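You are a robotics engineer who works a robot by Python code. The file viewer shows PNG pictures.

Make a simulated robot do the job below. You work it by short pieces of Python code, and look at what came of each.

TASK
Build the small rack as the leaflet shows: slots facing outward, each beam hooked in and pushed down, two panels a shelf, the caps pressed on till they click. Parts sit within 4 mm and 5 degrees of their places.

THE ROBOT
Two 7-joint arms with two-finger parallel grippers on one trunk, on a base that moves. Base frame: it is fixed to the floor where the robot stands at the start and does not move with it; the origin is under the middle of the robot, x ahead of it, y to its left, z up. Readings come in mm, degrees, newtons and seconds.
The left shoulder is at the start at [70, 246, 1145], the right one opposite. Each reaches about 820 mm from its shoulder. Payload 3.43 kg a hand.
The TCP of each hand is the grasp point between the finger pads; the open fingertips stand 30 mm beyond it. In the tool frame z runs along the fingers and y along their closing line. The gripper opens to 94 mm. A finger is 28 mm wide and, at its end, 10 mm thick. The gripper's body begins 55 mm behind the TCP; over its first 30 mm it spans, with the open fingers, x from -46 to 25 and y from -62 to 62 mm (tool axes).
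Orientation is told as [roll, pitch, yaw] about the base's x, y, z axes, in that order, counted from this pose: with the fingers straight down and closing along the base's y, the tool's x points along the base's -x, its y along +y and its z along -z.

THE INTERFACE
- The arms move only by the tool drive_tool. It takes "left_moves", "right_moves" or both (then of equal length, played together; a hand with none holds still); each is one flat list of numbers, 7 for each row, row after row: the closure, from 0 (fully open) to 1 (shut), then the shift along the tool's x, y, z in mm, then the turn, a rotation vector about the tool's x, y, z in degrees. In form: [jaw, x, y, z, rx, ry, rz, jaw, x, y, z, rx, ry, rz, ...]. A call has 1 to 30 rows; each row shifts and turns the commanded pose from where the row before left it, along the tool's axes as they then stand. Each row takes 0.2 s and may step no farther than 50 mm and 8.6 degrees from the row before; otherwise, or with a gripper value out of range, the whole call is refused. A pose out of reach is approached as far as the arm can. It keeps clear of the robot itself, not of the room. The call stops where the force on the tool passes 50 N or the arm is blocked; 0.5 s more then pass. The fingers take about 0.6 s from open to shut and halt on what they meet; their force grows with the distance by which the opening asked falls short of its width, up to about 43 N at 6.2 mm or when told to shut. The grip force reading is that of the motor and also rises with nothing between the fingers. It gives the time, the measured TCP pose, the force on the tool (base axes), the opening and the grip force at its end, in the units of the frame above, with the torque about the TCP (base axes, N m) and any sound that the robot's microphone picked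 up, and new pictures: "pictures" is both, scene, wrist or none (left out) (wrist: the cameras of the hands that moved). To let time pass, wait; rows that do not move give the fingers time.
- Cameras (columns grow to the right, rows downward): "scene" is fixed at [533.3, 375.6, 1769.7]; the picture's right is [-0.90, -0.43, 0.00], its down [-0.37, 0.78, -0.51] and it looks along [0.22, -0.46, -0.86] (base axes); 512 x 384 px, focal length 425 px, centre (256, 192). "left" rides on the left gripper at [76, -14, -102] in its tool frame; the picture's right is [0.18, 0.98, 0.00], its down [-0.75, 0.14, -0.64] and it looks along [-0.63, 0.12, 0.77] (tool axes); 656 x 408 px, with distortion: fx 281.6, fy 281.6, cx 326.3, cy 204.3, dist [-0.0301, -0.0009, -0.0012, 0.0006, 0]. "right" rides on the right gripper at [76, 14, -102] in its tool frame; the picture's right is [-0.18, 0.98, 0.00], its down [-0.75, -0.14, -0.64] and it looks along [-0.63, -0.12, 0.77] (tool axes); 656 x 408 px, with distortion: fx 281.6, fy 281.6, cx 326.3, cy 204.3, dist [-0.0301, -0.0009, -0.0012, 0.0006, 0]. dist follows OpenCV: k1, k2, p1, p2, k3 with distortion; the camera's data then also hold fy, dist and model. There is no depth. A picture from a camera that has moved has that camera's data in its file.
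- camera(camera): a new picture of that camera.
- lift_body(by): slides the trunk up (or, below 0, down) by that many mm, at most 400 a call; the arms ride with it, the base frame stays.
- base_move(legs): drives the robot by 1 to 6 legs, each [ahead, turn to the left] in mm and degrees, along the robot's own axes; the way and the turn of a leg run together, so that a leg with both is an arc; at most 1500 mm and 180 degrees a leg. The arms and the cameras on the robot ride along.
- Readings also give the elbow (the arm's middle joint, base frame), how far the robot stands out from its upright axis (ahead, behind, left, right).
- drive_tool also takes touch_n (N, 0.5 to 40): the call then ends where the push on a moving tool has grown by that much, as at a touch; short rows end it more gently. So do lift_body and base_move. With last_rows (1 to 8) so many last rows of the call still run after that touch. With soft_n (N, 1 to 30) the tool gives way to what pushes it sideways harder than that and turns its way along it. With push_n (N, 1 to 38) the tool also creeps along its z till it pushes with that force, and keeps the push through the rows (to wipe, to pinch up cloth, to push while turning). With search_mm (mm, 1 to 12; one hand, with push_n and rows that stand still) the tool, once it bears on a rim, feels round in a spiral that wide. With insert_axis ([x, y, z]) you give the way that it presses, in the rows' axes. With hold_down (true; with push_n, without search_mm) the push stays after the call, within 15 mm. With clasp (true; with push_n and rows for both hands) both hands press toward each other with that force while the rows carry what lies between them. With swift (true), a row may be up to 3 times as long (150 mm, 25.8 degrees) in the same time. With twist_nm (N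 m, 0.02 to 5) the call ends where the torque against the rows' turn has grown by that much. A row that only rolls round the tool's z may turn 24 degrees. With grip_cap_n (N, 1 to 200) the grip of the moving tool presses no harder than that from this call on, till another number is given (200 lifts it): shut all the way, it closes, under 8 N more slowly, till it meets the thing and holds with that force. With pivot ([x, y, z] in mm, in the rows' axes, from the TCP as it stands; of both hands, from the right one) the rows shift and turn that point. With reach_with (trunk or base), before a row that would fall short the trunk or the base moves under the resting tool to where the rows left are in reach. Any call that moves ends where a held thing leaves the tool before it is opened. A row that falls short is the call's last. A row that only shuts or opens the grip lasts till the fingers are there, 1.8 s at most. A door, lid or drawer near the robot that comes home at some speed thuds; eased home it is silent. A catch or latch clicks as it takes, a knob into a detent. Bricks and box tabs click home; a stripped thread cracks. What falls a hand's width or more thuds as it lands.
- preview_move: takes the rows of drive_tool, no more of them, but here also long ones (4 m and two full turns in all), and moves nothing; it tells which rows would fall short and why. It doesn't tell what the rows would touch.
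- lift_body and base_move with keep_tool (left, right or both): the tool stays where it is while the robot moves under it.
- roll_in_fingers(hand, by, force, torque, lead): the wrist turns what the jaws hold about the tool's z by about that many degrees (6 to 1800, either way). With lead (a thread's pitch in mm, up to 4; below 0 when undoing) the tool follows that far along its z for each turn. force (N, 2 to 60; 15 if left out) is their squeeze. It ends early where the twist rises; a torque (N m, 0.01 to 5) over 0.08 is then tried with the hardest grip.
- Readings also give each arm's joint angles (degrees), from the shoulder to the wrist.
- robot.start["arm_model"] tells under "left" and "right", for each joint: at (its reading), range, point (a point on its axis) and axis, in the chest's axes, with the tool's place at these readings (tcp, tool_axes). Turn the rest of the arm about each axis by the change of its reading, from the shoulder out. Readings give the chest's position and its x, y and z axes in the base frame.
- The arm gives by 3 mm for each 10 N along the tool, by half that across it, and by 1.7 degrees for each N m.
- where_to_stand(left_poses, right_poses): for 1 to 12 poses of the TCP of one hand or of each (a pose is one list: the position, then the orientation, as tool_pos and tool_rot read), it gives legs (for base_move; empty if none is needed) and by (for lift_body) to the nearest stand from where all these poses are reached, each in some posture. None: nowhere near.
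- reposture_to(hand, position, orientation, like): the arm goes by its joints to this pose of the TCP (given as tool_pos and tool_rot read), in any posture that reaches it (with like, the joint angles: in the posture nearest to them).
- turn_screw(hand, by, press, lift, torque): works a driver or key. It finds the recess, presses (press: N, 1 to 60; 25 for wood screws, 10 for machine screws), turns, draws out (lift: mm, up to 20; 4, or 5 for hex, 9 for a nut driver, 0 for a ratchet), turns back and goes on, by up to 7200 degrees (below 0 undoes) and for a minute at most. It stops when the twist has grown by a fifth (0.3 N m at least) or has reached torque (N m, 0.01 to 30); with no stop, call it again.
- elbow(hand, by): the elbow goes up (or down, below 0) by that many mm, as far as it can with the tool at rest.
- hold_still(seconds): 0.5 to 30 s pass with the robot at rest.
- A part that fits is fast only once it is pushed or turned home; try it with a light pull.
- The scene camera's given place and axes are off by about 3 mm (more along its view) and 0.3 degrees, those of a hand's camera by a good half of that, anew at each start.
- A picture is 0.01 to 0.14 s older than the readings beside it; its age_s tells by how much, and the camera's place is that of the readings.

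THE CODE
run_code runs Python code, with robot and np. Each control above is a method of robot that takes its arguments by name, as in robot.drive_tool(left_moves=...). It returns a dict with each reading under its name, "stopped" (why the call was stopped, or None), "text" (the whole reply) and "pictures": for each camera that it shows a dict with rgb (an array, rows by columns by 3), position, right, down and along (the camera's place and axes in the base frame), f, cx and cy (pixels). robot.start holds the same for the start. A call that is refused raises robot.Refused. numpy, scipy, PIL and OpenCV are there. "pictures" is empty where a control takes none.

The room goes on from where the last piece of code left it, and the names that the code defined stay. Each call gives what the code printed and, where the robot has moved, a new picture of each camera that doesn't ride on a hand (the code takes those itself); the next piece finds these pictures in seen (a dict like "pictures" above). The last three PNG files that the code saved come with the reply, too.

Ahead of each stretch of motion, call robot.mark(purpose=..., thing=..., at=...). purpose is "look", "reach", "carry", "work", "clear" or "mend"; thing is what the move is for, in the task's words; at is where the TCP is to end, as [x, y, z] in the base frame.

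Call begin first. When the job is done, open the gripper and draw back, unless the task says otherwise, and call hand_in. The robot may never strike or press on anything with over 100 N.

Request:
begin()

```text
The code runs in /workdir/runs/start0.
t: 0.0
left_tool_pos: [580.3, 131.4, 1092.4]
left_tool_rot: [-0.1, 0.0, 0.0]
left_wrist_force: [0.0, 0.7, -0.1]
left_moment: [0.02, 0.01, -0.01]
left_opening: 94.2
left_grasp_force: 0.1
left_joint angles: [142.0, 0.2, 20.0, 71.7, 12.1, -86.0, 44.9]
left_elbow: [269.7, 236.0, 1356.3]
right_tool_pos: [353.7, -624.9, 1144.2]
right_tool_rot: [0.1, 0.0, 0.0]
right_wrist_force: [0.2, 0.0, 0.1]
right_moment: [0.01, 0.01, 0.0]
right_opening: 93.9
right_grasp_force: 0.2
right_joint angles: [154.1, 11.4, -61.2, 82.5, 44.5, -90.3, -38.3]
right_elbow: [204.6, -329.1, 1388.4]
trunk travel left (down, up): [-725.0, 115.0]
robot x, y, heading: [-1.9, -0.4, 0.2]
stands out: [641.0, 272.0, 309.0, 687.0]
chest position: [-0.7, 0.1, 1145.2]
chest axes: [[1.0, 0.0, -0.0001], [0.0, 1.0, 0.0002], [0.0001, -0.0002, 1.0]]
at 0 s; pictures: scene
```

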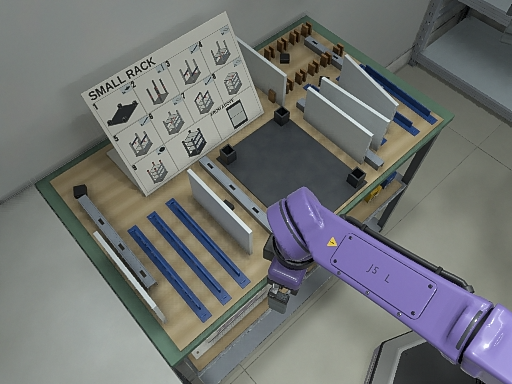

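```python
import cv2, json
from PIL import Image
print(robot.start.keys())
print({k:v for k,v in robot.start.items() if k not in('pictures','text')})
P={}
for c in ['scene','left','right']:
    r=robot.camera(camera=c)
    print(r.keys())
    p=r['pictures'][c]
    print({k:v for k,v in p.items() if k!='rgb'})
    P[c]=p
    s=3 if c=='scene' else 2
    Image.fromarray(p['rgb']).resize((p['rgb'].shape[1]*s,p['rgb'].shape[0]*s),Image.LANCZOS).save(c+'0.png')
```

```text
dict_keys(['stopped', 'text', 't', 'left_tool_pos', 'left_tool_rot', 'left_wrist_force', 'left_moment', 'left_opening', 'left_grasp_force', 'left_joint angles', 'left_elbow', 'right_tool_pos', 'right_tool_rot', 'right_wrist_force', 'right_moment', 'right_opening', 'right_grasp_force', 'right_joint angles', 'right_elbow', 'trunk travel left (down, up)', 'robot x, y, heading', 'stands out', 'chest position', 'chest axes', 'pictures', 'arm_model'])
{'stopped': None, 't': 0.0, 'left_tool_pos': [580.3, 131.4, 1092.4], 'left_tool_rot': [-0.1, 0.0, 0.0], 'left_wrist_force': [0.0, 0.7, -0.1], 'left_moment': [0.02, 0.01, -0.01], 'left_opening': 94.2, 'left_grasp_force': 0.1, 'left_joint angles': [142.0, 0.2, 20.0, 71.7, 12.1, -86.0, 44.9], 'left_elbow': [269.7, 236.0, 1356.3], 'right_tool_pos': [353.7, -624.9, 1144.2], 'right_tool_rot': [0.1, 0.0, 0.0], 'right_wrist_force': [0.2, 0.0, 0.1], 'right_moment': [0.01, 0.01, 0.0], 'right_opening': 93.9, 'right_grasp_force': 0.2, 'right_joint angles': [154.1, 11.4, -61.2, 82.5, 44.5, -90.3, -38.3], 'right_elbow': [204.6, -329.1, 1388.4], 'trunk travel left (down, up)': [-725.0, 115.0], 'robot x, y, heading': [-1.9, -0.4, 0.2], 'stands out': [641.0, 272.0, 309.0, 687.0], 'chest position': [-0.7, 0.1, 1145.2], 'chest axes': [[1.0, 0.0, -0.0001], [0.0, 1.0, 0.0002], [0.0001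, -0.0002, 1.0]], 'arm_model': {'left': {'at': [142.03, 0.22, 20.0, 71.74, 12.11, -86.05, 44.88], 'range': [[-66.0, 170.0], [-23.0, 147.0], [-147.0, 147.0], [2.0, 144.0], [-164.0, 164.0], [-164.0, 164.0], [-172.0, 172.0]], 'point': [[69.8, 177.2, 0.1], [69.8, 246.5, 0.0], [123.3, 246.8, 68.5], [270.0, 237.5, 211.2], [376.4, 206.1, 206.5], [580.4, 132.5, 138.1], [580.5, 132.5, 83.1]], 'axis': [[0.0, -1.0, 0.0002], [-0.7884, 0.0001, 0.6152], [-0.6152, -0.004, -0.7884], [0.2674, 0.9397, -0.2134], [-0.897, 0.3236, 0.301], [-0.6111, -0.6136, 0.5], [-0.0008, 0.0005, 1.0]], 'slides': [False, False, False, False, False, False, False], 'tcp': [580.6, 132.4, -51.9], 'tool_axes': [[-1.0, -0.0005, -0.0008], [-0.0005, 1.0, -0.0005], [0.0008, -0.0005, -1.0]]}, 'right': {'at': [154.12, 11.37, -61.24, 82.48, 44.53, -90.25, -38.28], 'range': [[-66.0, 170.0], [-23.0, 147.0], [-147.0, 147.0], [2.0, 144.0], [-164.0, 164.0], [-164.0, 164.0], [-172.0, 172.0]], 'point': [[69.8, -176.9, 0.1], [69.8, -246.1, 0.1], [107.0, -263.2, 76.7], [204.3, -328.6, 244.7], [259.4, -425.0, 245.7], [352.8, -624.7, 189.6], [352.8, -624.7, 134.6]], 'axis': [[0.0, -1.0, 0.0002], [0.8998, -0.0001, -0.4363], [0.4277, -0.197, 0.8822], [0.8302, 0.4716, -0.2972], [0.4104, -0.8779, -0.2466], [-0.5363, -0.68, -0.5], [0.0001, -0.0002, -1.0]], 'slides': [False, False, False, False, False, False, False], 'tcp': [352.8, -624.8, -0.4], 'tool_axes': [[-1.0, -0.0002, -0.0001], [-0.0002, 1.0, -0.0002], [0.0001, -0.0002, -1.0]]}}}
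dict_keys(['stopped', 'text', 'taken', 'pictures'])
{'position': array([ 533.3,  375.6, 1769.7]), 'right': array([-0.9029, -0.4299,  0.    ]), 'down': array([-0.3702,  0.7774, -0.5085]), 'along': array([ 0.2186, -0.4591, -0.8611]), 'f': 425.4, 'cx': 256.0, 'cy': 192.0, 'age_s': 0.096}
dict_keys(['stopped', 'text', 'taken', 'pictures'])
{'position': array([ 505.3,  117.6, 1195.8]), 'right': array([-1.817e-01,  9.833e-01, -2.000e-04]), 'down': array([0.7533, 0.1394, 0.6428]), 'along': array([ 0.6322,  0.1167, -0.766 ]), 'f': 281.6, 'cx': 326.3, 'cy': 204.3, 'fy': 281.6, 'dist': array([-0.0301, -0.0009, -0.0012,  0.0006,  0.    ]), 'model': 'radial', 'age_s': 0.074}
dict_keys(['stopped', 'text', 'taken', 'pictures'])
{'position': array([ 276.4, -611.7, 1247.3]), 'right': array([ 1.843e-01,  9.828e-01, -2.000e-04]), 'down': array([ 0.7539, -0.1412,  0.6416]), 'along': array([ 0.6306, -0.1184, -0.767 ]), 'f': 281.6, 'cx': 326.3, 'cy': 204.3, 'fy': 281.6, 'dist': array([-0.0301, -0.0009, -0.0012,  0.0006,  0.    ]), 'model': 'radial', 'age_s': 0.077}
at 0 s; pictures: scene0.png, left0.png, right0.png
```

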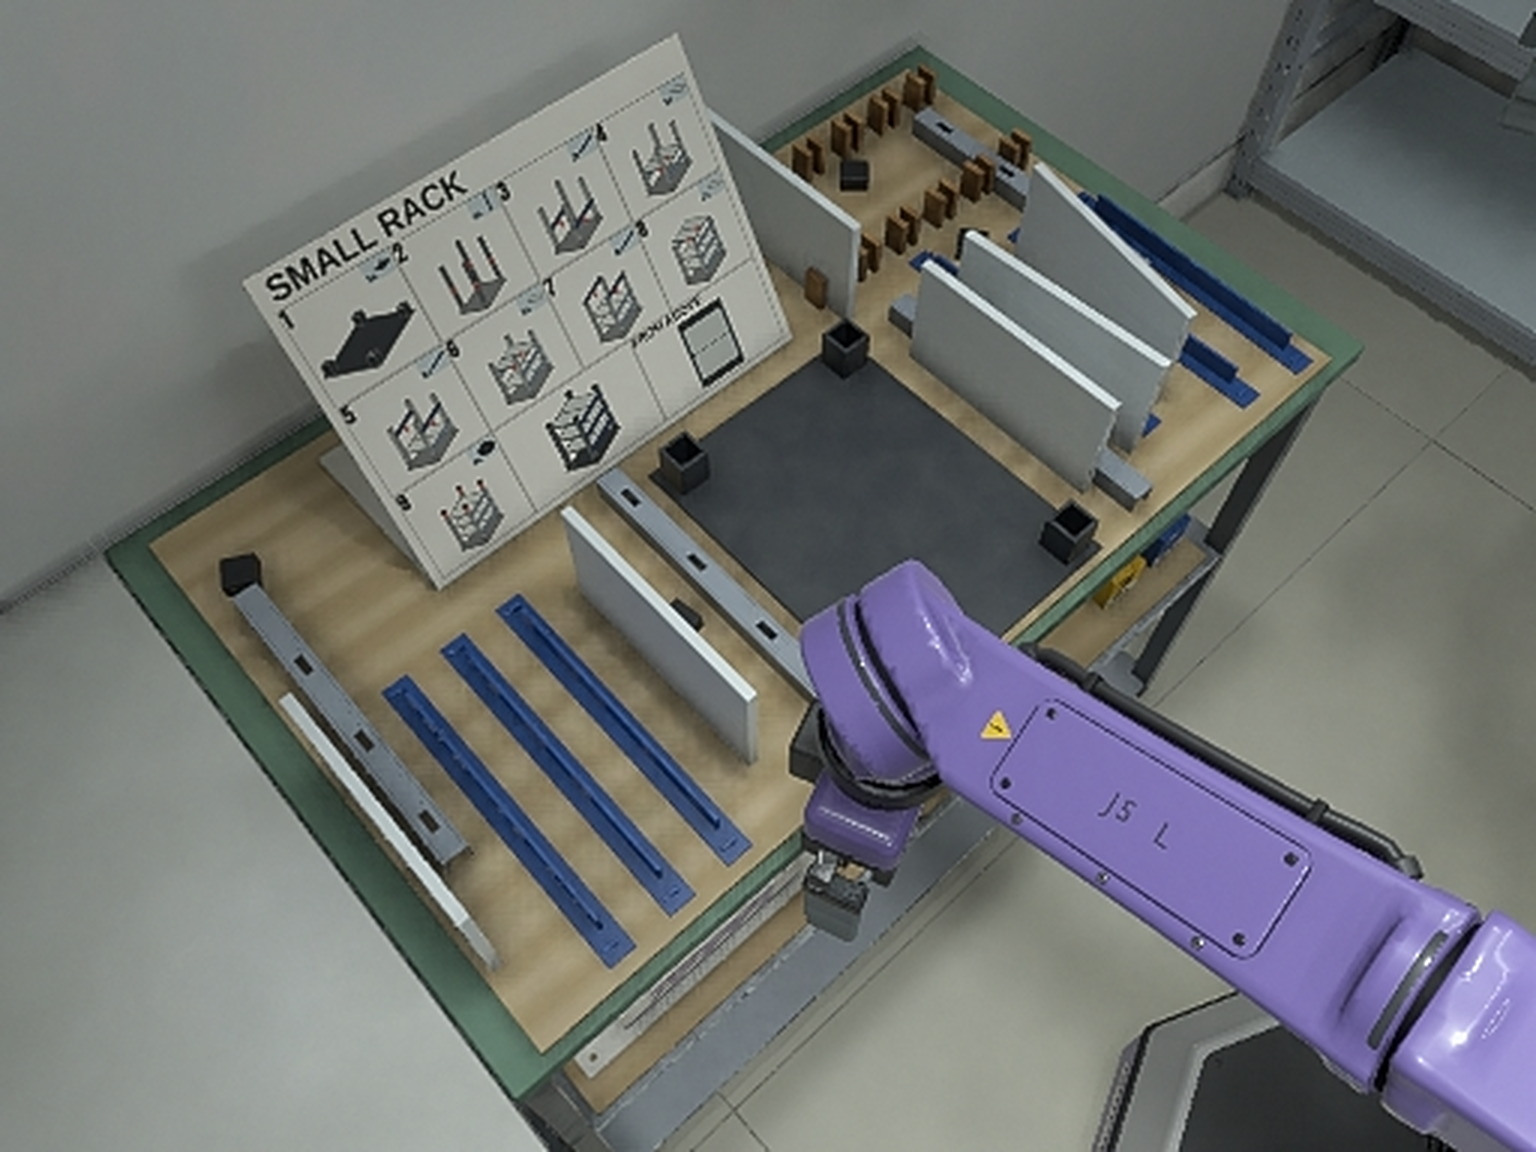

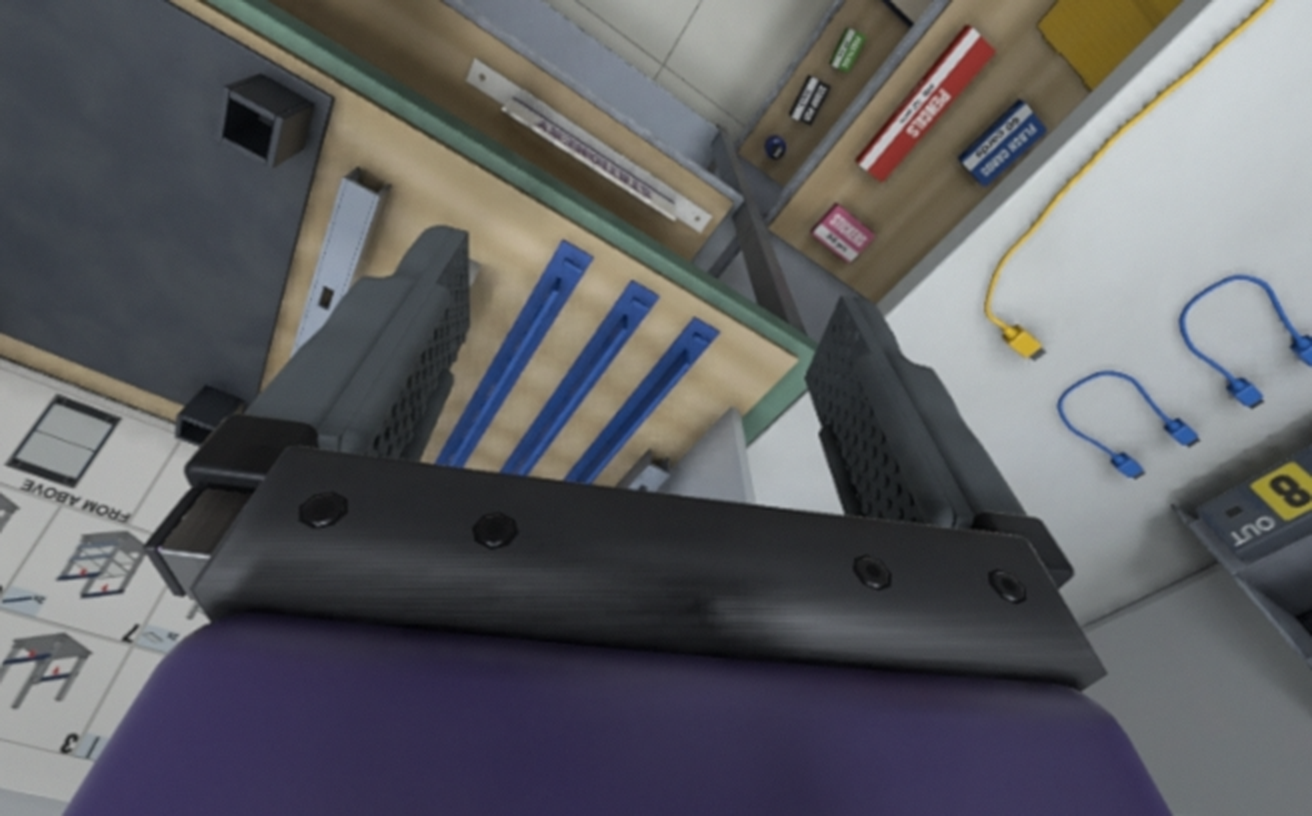

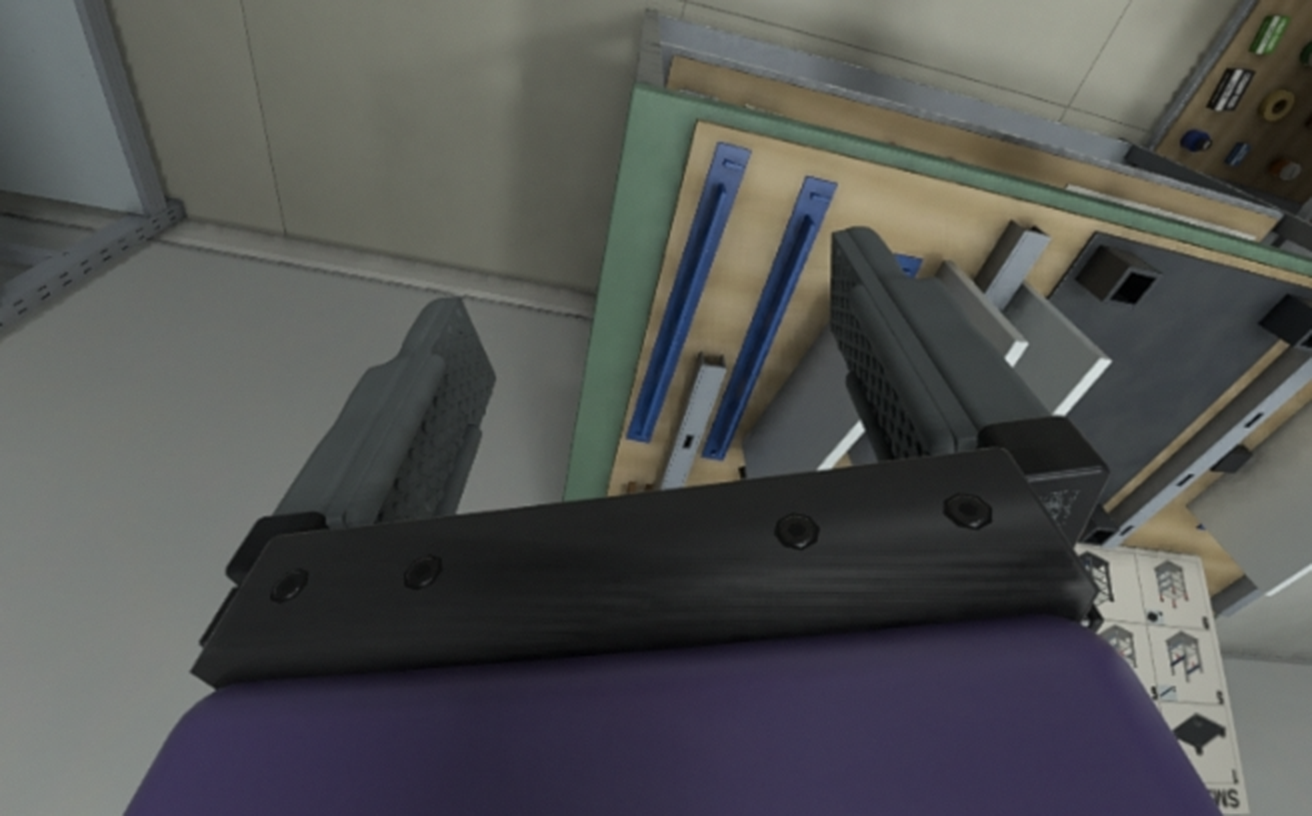

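```python
def avg(c,n=8):
    acc=None
    for i in range(n):
        p=robot.camera(camera=c)['pictures'][c]
        acc=p['rgb'].astype(float) if acc is None else acc+p['rgb']
    p=dict(p); p['rgb']=np.clip(acc/n,0,255).astype(np.uint8); p['fl']=acc/n
    return p
for c in ['scene','left','right']: P[c]=avg(c,12)
P0=dict(P)
def crop(p,x0,y0,x1,y1,s,name,grid=0,gamma=1.0):
    im=p['rgb'] if isinstance(p,dict) else p
    a=im[y0:y1,x0:x1]
    if gamma!=1: a=(255*(a/255.)**gamma).astype(np.uint8)
    a=cv2.resize(a,None,fx=s,fy=s,interpolation=cv2.INTER_CUBIC)
    a=np.ascontiguousarray(a)
    if grid:
        for x in range((x0//grid+1)*grid,x1,grid):
            X=int((x-x0+0.5)*s); cv2.line(a,(X,0),(X,8),(255,255,0),1); cv2.putText(a,str(x),(X-12,20),0,0.4,(255,255,0),1)
        for y in range((y0//grid+1)*grid,y1,grid):
            Y=int((y-y0+0.5)*s); cv2.line(a,(0,Y),(8,Y),(255,255,0),1); cv2.putText(a,str(y),(10,Y+4),0,0.4,(255,255,0),1)
    Image.fromarray(a).save(name)
crop(P['scene'],75,5,270,200,7,'a.png',10)
crop(P['scene'],230,10,460,200,6,'b.png',10)
crop(P['scene'],30,140,290,370,5,'c.png',10)
```

```text
at 0 s; pictures: a.png, b.png, c.png
```

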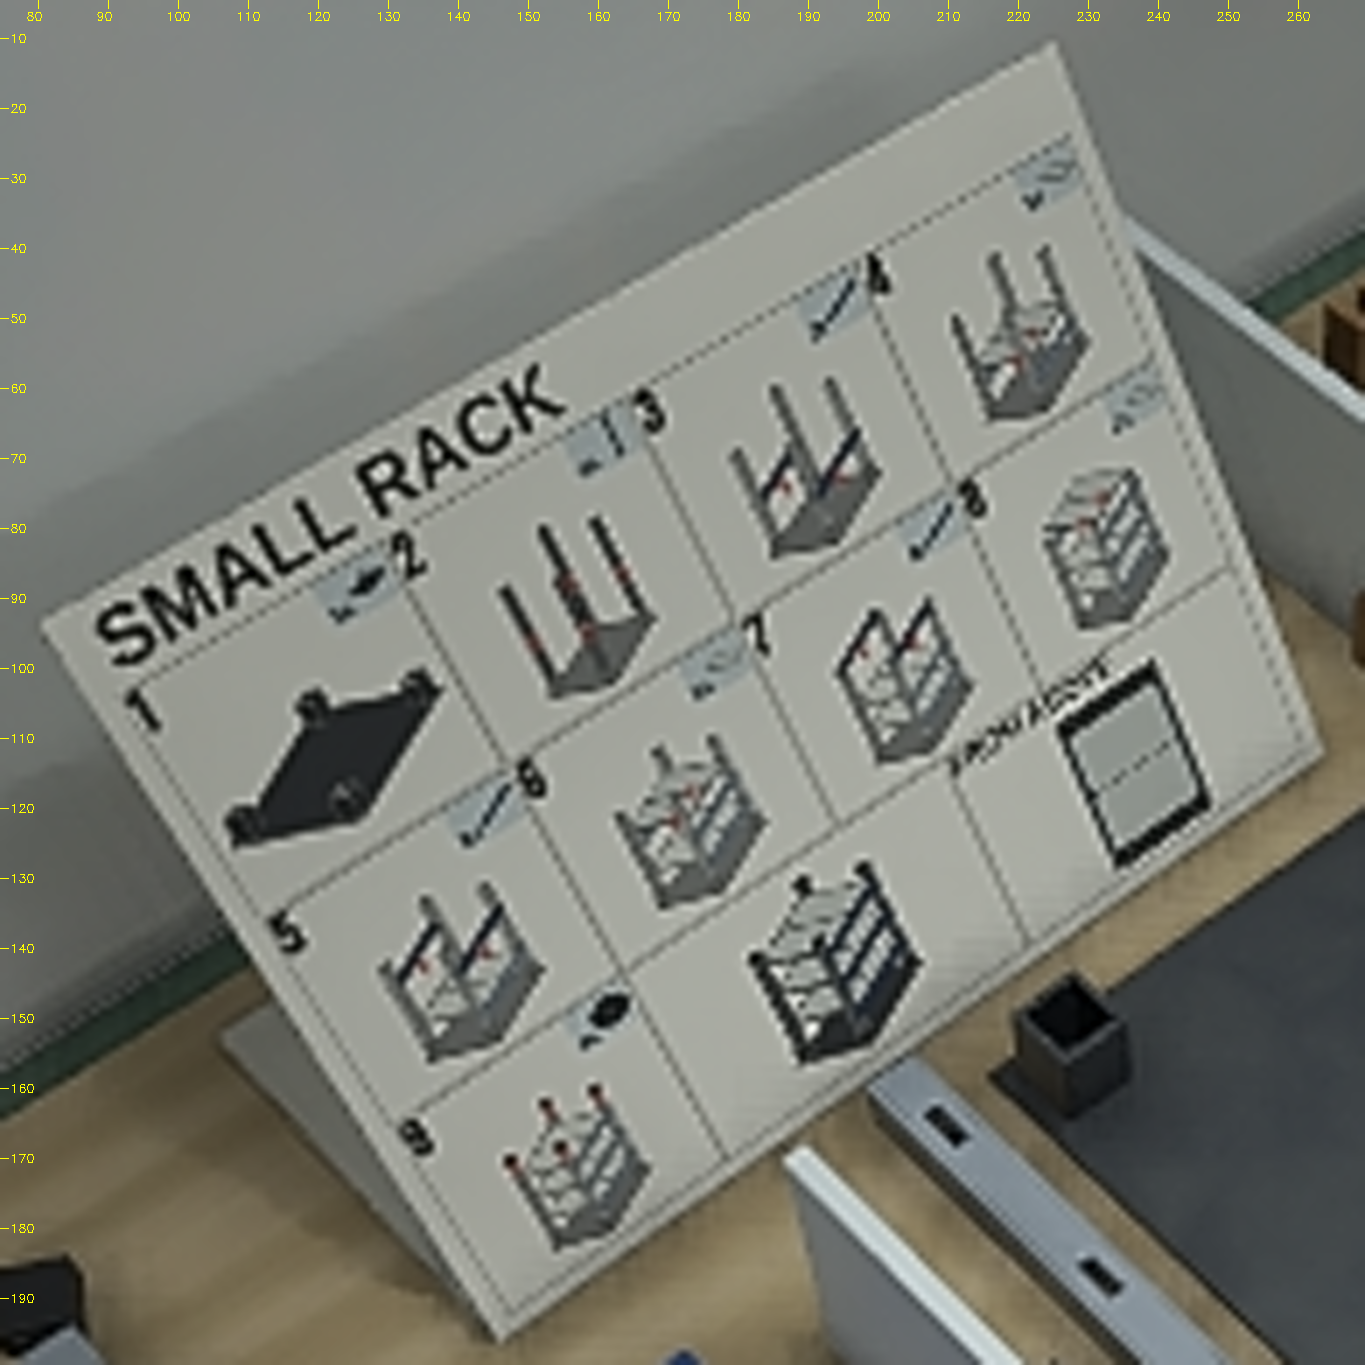

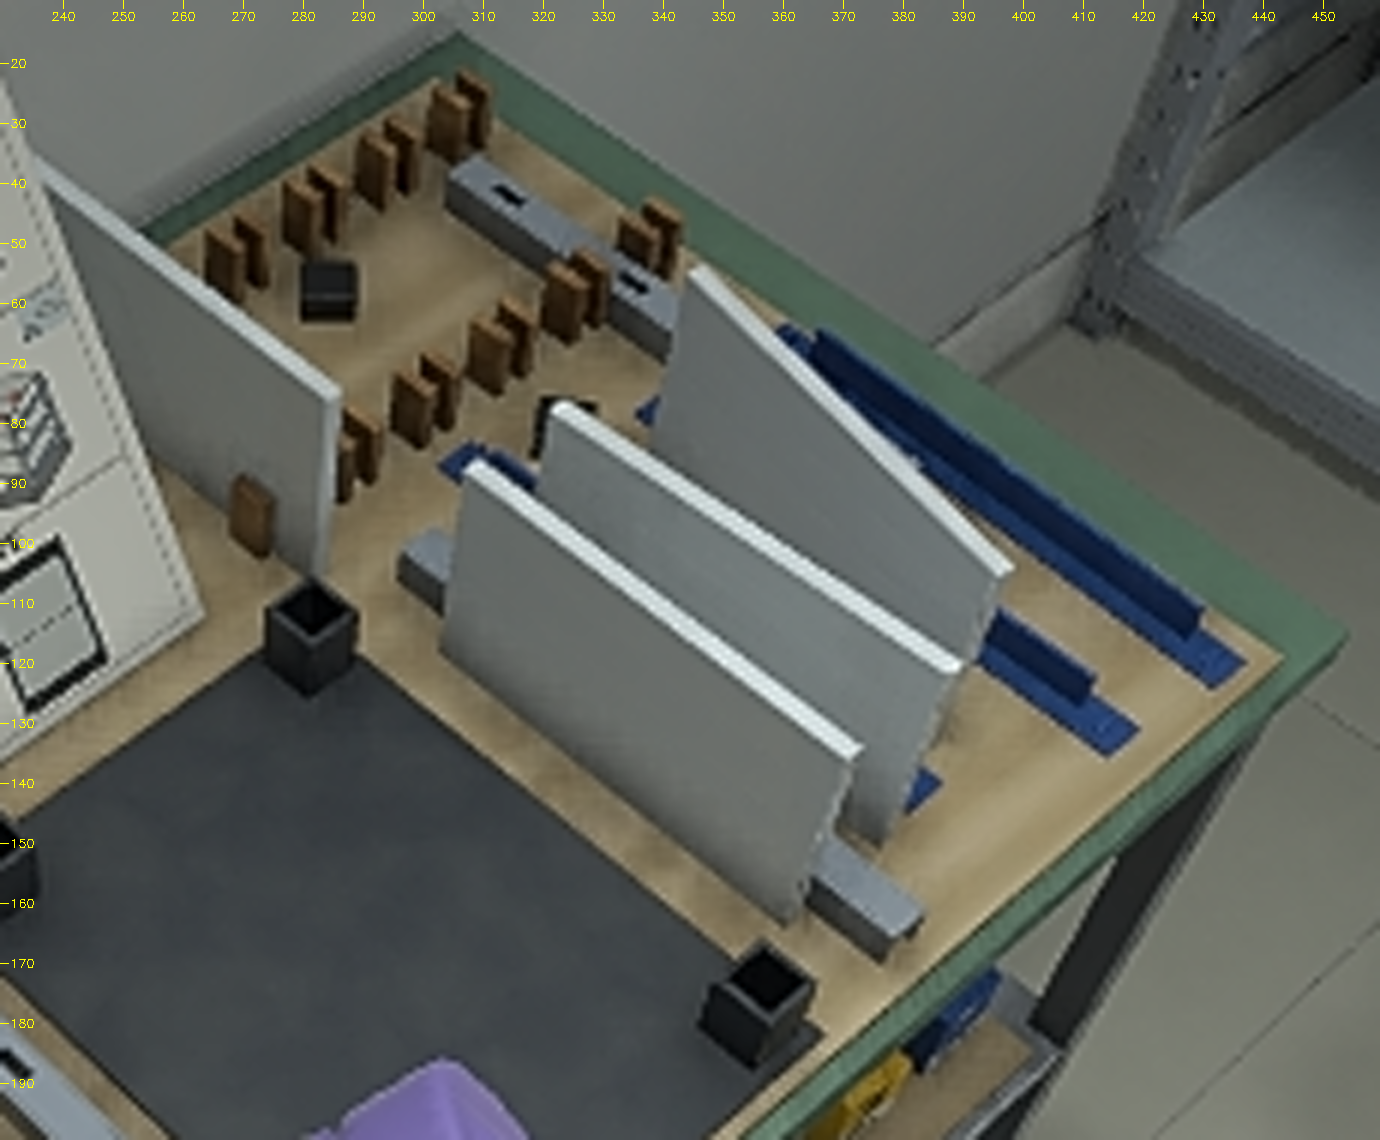

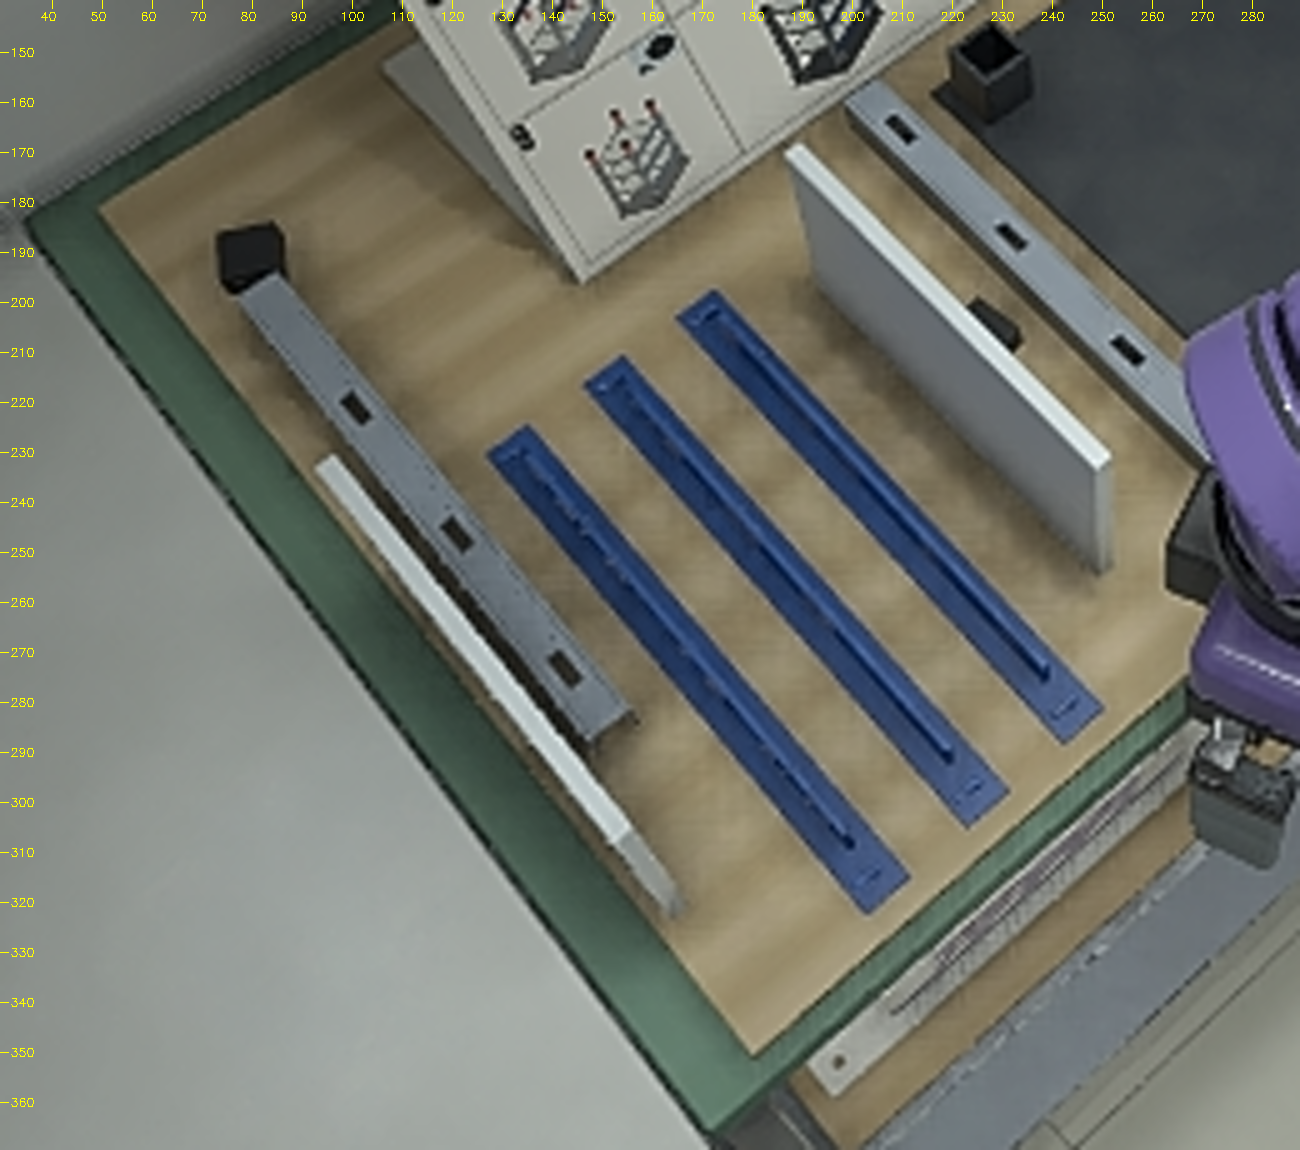

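```python
crop(P['left'],90,0,420,260,4,'a.png',10,0.8)
crop(P['right'],290,50,656,330,4,'b.png',10,0.8)
crop(P['left'],0,170,130,408,6,'c.png',10,1)
```

```text
at 0 s; pictures: a.png, b.png, c.png
```

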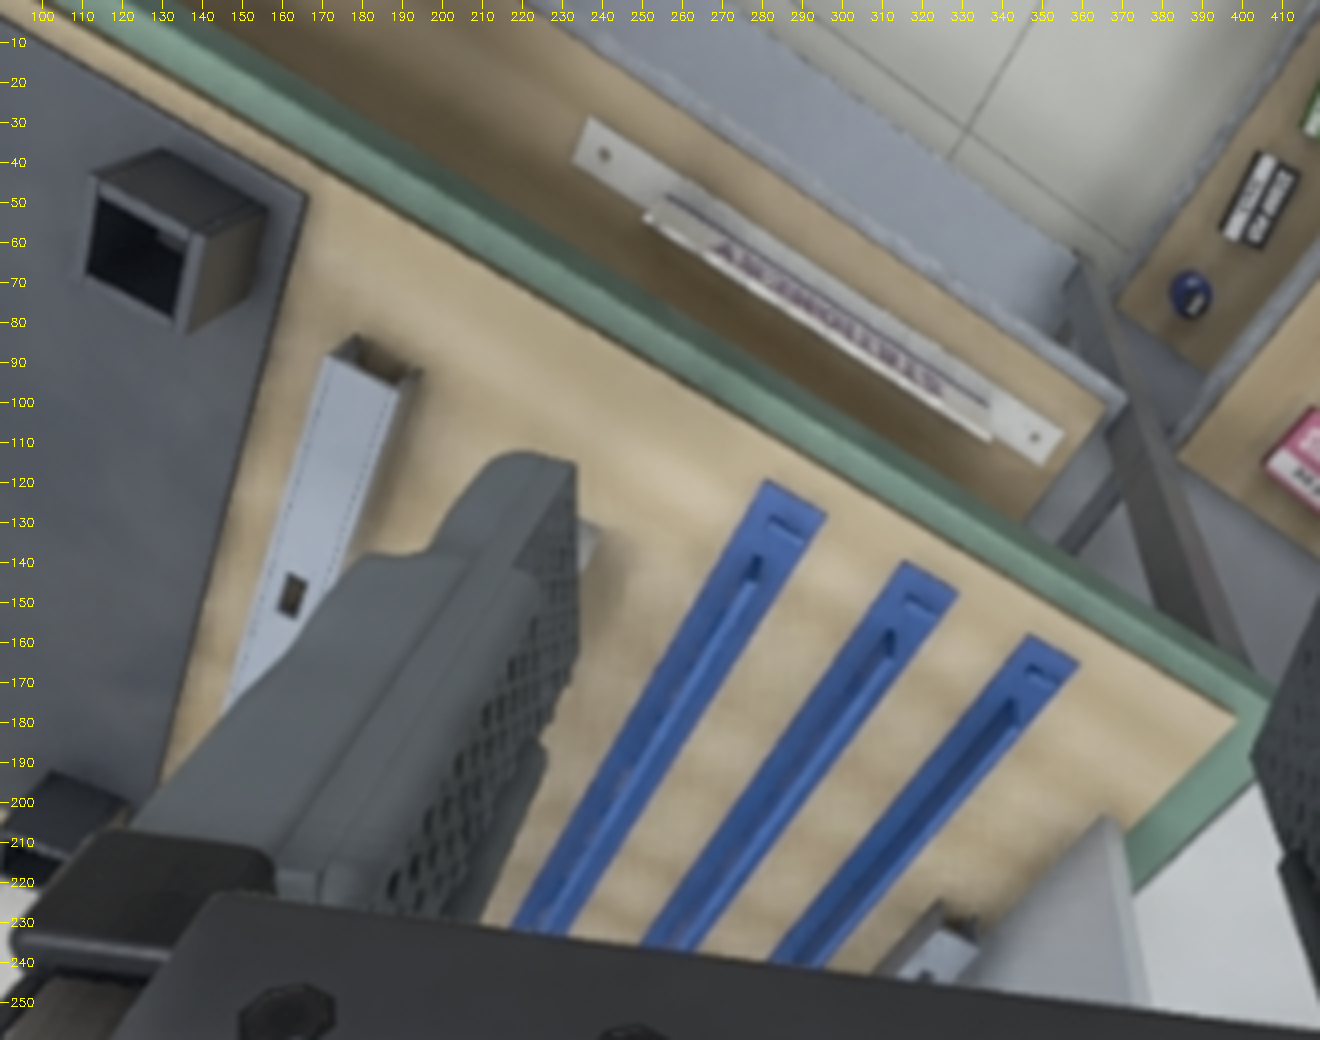

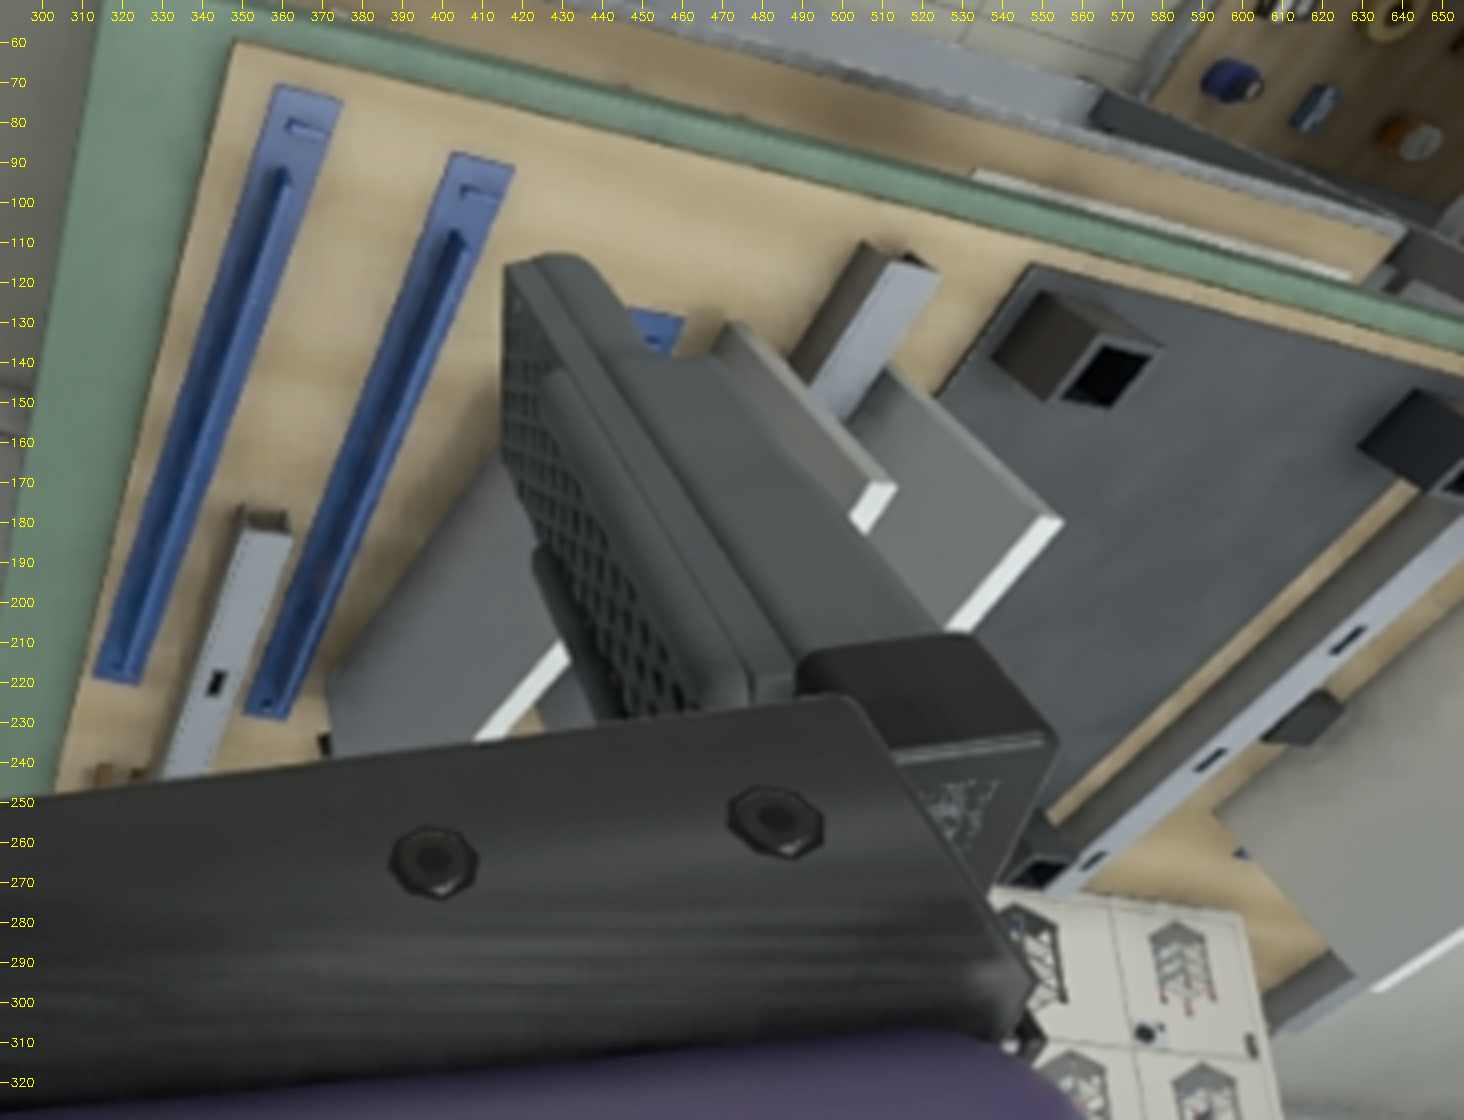

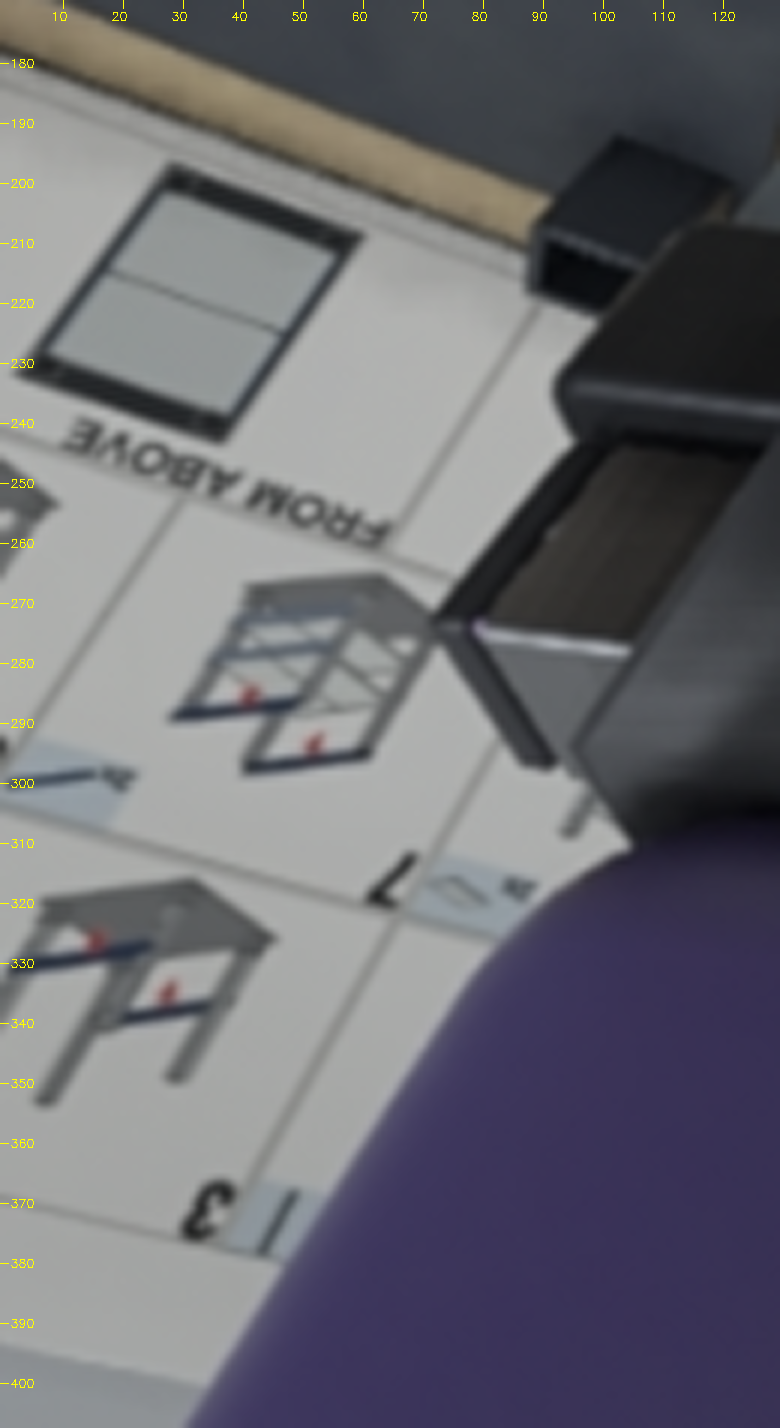

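```python
from scipy.spatial.transform import Rotation as Rot
from scipy.optimize import least_squares
def Kd(p):
    K=np.array([[p['f'],0,p['cx']],[0,p.get('fy',p['f']),p['cy']],[0,0,1.]])
    return K,np.array(p.get('dist',np.zeros(5)),float)
def Rc(p):
    R=np.array([p['right'],p['down'],p['along']],float)
    u,s,vt=np.linalg.svd(R); return u@vt
def ray(p,uv):
    K,d=Kd(p)
    n=cv2.undistortPoints(np.array(uv,float).reshape(-1,1,2),K,d).reshape(2)
    v=Rc(p).T@np.array([n[0],n[1],1]); return np.array(p['position'],float),v/np.linalg.norm(v)
def proj(p,X):
    X=np.array(X,float).reshape(-1,3); K,d=Kd(p)
    c=(X-p['position'])@Rc(p).T
    x=c[:,0]/c[:,2]; y=c[:,1]/c[:,2]; r2=x*x+y*y
    k=1+d[0]*r2+d[1]*r2*r2
    xd=x*k+2*d[2]*x*y+d[3]*(r2+2*x*x); yd=y*k+d[2]*(r2+2*y*y)+2*d[3]*x*y
    o=np.stack([K[0,0]*xd+K[0,2],K[1,1]*yd+K[1,2]],1)
    o[(c[:,2]<=0)|(r2>5)]=-1e4
    return o
def onz(p,uv,z):
    o,v=ray(p,uv); return o+v*(z-o[2])/v[2]
def tri(obs):
    A=np.zeros((3,3));b=np.zeros(3);rs=[]
    for p,uv in obs:
        o,v=ray(p,uv);M=np.eye(3)-np.outer(v,v);A+=M;b+=M@o;rs.append((o,M))
    X=np.linalg.solve(A,b)
    return X,[float(np.linalg.norm(M@(X-o))) for o,M in rs]
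np.set_printoptions(precision=1,suppress=True,linewidth=160)
S,L,Rr=P0['scene'],P0['left'],P0['right']
for a,b in [((249.9,281.1),(280.75,119.5)),((242.1,288.3),(296.25,128)),((211.5,314.9),(346.5,158)),((203.1,322.3),(359.25,165.25)),((180.1,350.7),(399,179.5))]:
    print(tri([(S,a),(L,b)]))
def c2(x0,y0,s): return lambda x,y:(x0+x/s-.5,y0+y/s-.5)
sb=c2(230,10,6); rb=c2(290,50,4)
for a,b in [((1285,655),(235,42)),((1246,662),(276,85)),((1213,690),(343,102)),((1140,729),(452,152)),((1108,757),(515,167)),((824,1034),(1031,263)),((862,748),(1045,513)),((850,757),(1064,522))]:
    print(tri([(S,sb(*a)),(Rr,rb(*b))]))
```

```text
(array([689.4,  81.5, 788.8]), [0.03715363747824641, 0.037153637478316404])
(array([697.8, 106.1, 791.2]), [0.23238044882803752, 0.23238044882803108])
(array([732.1, 192.7, 796.7]), [0.1367753899781567, 0.1367753899780785])
(array([740.6, 215.9, 799. ]), [0.3961822578150462, 0.3961822578149011])
(array([756.2, 290.5, 798.6]), [0.4702051820465003, 0.4702051820466101])
(array([ 384.5, -600.5,  802.9]), [4.4766453030274524, 4.476645303027533])
(array([ 401.2, -587.5,  803.4]), [4.000300461571867, 4.00030046157194])
(array([ 411.6, -563.4,  803.2]), [3.8590360744833045, 3.8590360744831957])
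(array([ 437.4, -523.8,  803.8]), [4.046652032862213, 4.046652032862297])
(array([ 447.1, -500. ,  804.5]), [3.894916271676594, 3.894916271676692])
(array([ 521.3, -290.3,  808.4]), [3.5191111429173323, 3.519111142917536])
(array([ 551.8, -346.3,  929.9]), [3.4805538521041406, 3.4805538521041415])
(array([ 555.4, -339.2,  931.1]), [2.8050437958116485, 2.805043795811393])
at 0 s; pictures: none, as the robot has not moved
```

```python
TH=np.radians(-22.7)
def setTH(th):
    global TH,EU,EV,EZ,RT
    TH=th; EU=np.array([np.cos(th),np.sin(th),0]); EV=np.array([-np.sin(th),np.cos(th),0]); EZ=np.array([0,0,1.]); RT=np.stack([EU,EV,EZ],1)
setTH(TH)
def W(u,v=None,z=None):
    if v is None: return np.array(u,float)@RT.T
    return u*EU+v*EV+z*EZ
def T(X): return np.array(X,float)@RT
def ortho(p,z,u0,u1,v0,v1,s,name=None,grid=50,gamma=1.0):
    # picture: up = +u, left = +v
    us=u1-(np.arange(int((u1-u0)*s))+.5)/s; vs=v1-(np.arange(int((v1-v0)*s))+.5)/s
    U,V=np.meshgrid(us,vs,indexing='ij')
    X=np.stack([U,V,np.full_like(U,z)],-1).reshape(-1,3)@RT.T
    uv=proj(p,X).reshape(len(us),len(vs),2).astype(np.float32)
    a=cv2.remap(p['rgb'],uv[...,0],uv[...,1],cv2.INTER_CUBIC)
    if gamma!=1: a=(255*(a/255.)**gamma).astype(np.uint8)
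    if grid:
        for u in range(int(np.ceil(u0/grid))*grid,int(u1),grid):
            y=int((u1-u)*s); cv2.line(a,(0,y),(10,y),(255,255,0),1); cv2.putText(a,str(u),(12,y+4),0,0.4,(255,255,0),1)
            for v in range(int(np.ceil(v0/grid))*grid,int(v1),grid):
                x=int((v1-v)*s); cv2.circle(a,(x,y),1,(255,0,0),-1)
        for v in range(int(np.ceil(v0/grid))*grid,int(v1),grid):
            x=int((v1-v)*s); cv2.line(a,(x,0),(x,10),(255,255,0),1); cv2.putText(a,str(v),(x-12,22),0,0.4,(255,255,0),1)
    if name: Image.fromarray(a).save(name)
    return a
_=ortho(S,802,520,1300,-500,650,1.3,'a.png',gamma=.8)
_=ortho(L,802,520,1300,-500,650,1.3,'b.png',gamma=.8)
_=ortho(Rr,802,520,1300,-500,650,1.3,'c.png',gamma=.8)
```

```text
at 0 s; pictures: a.png, b.png, c.png
```

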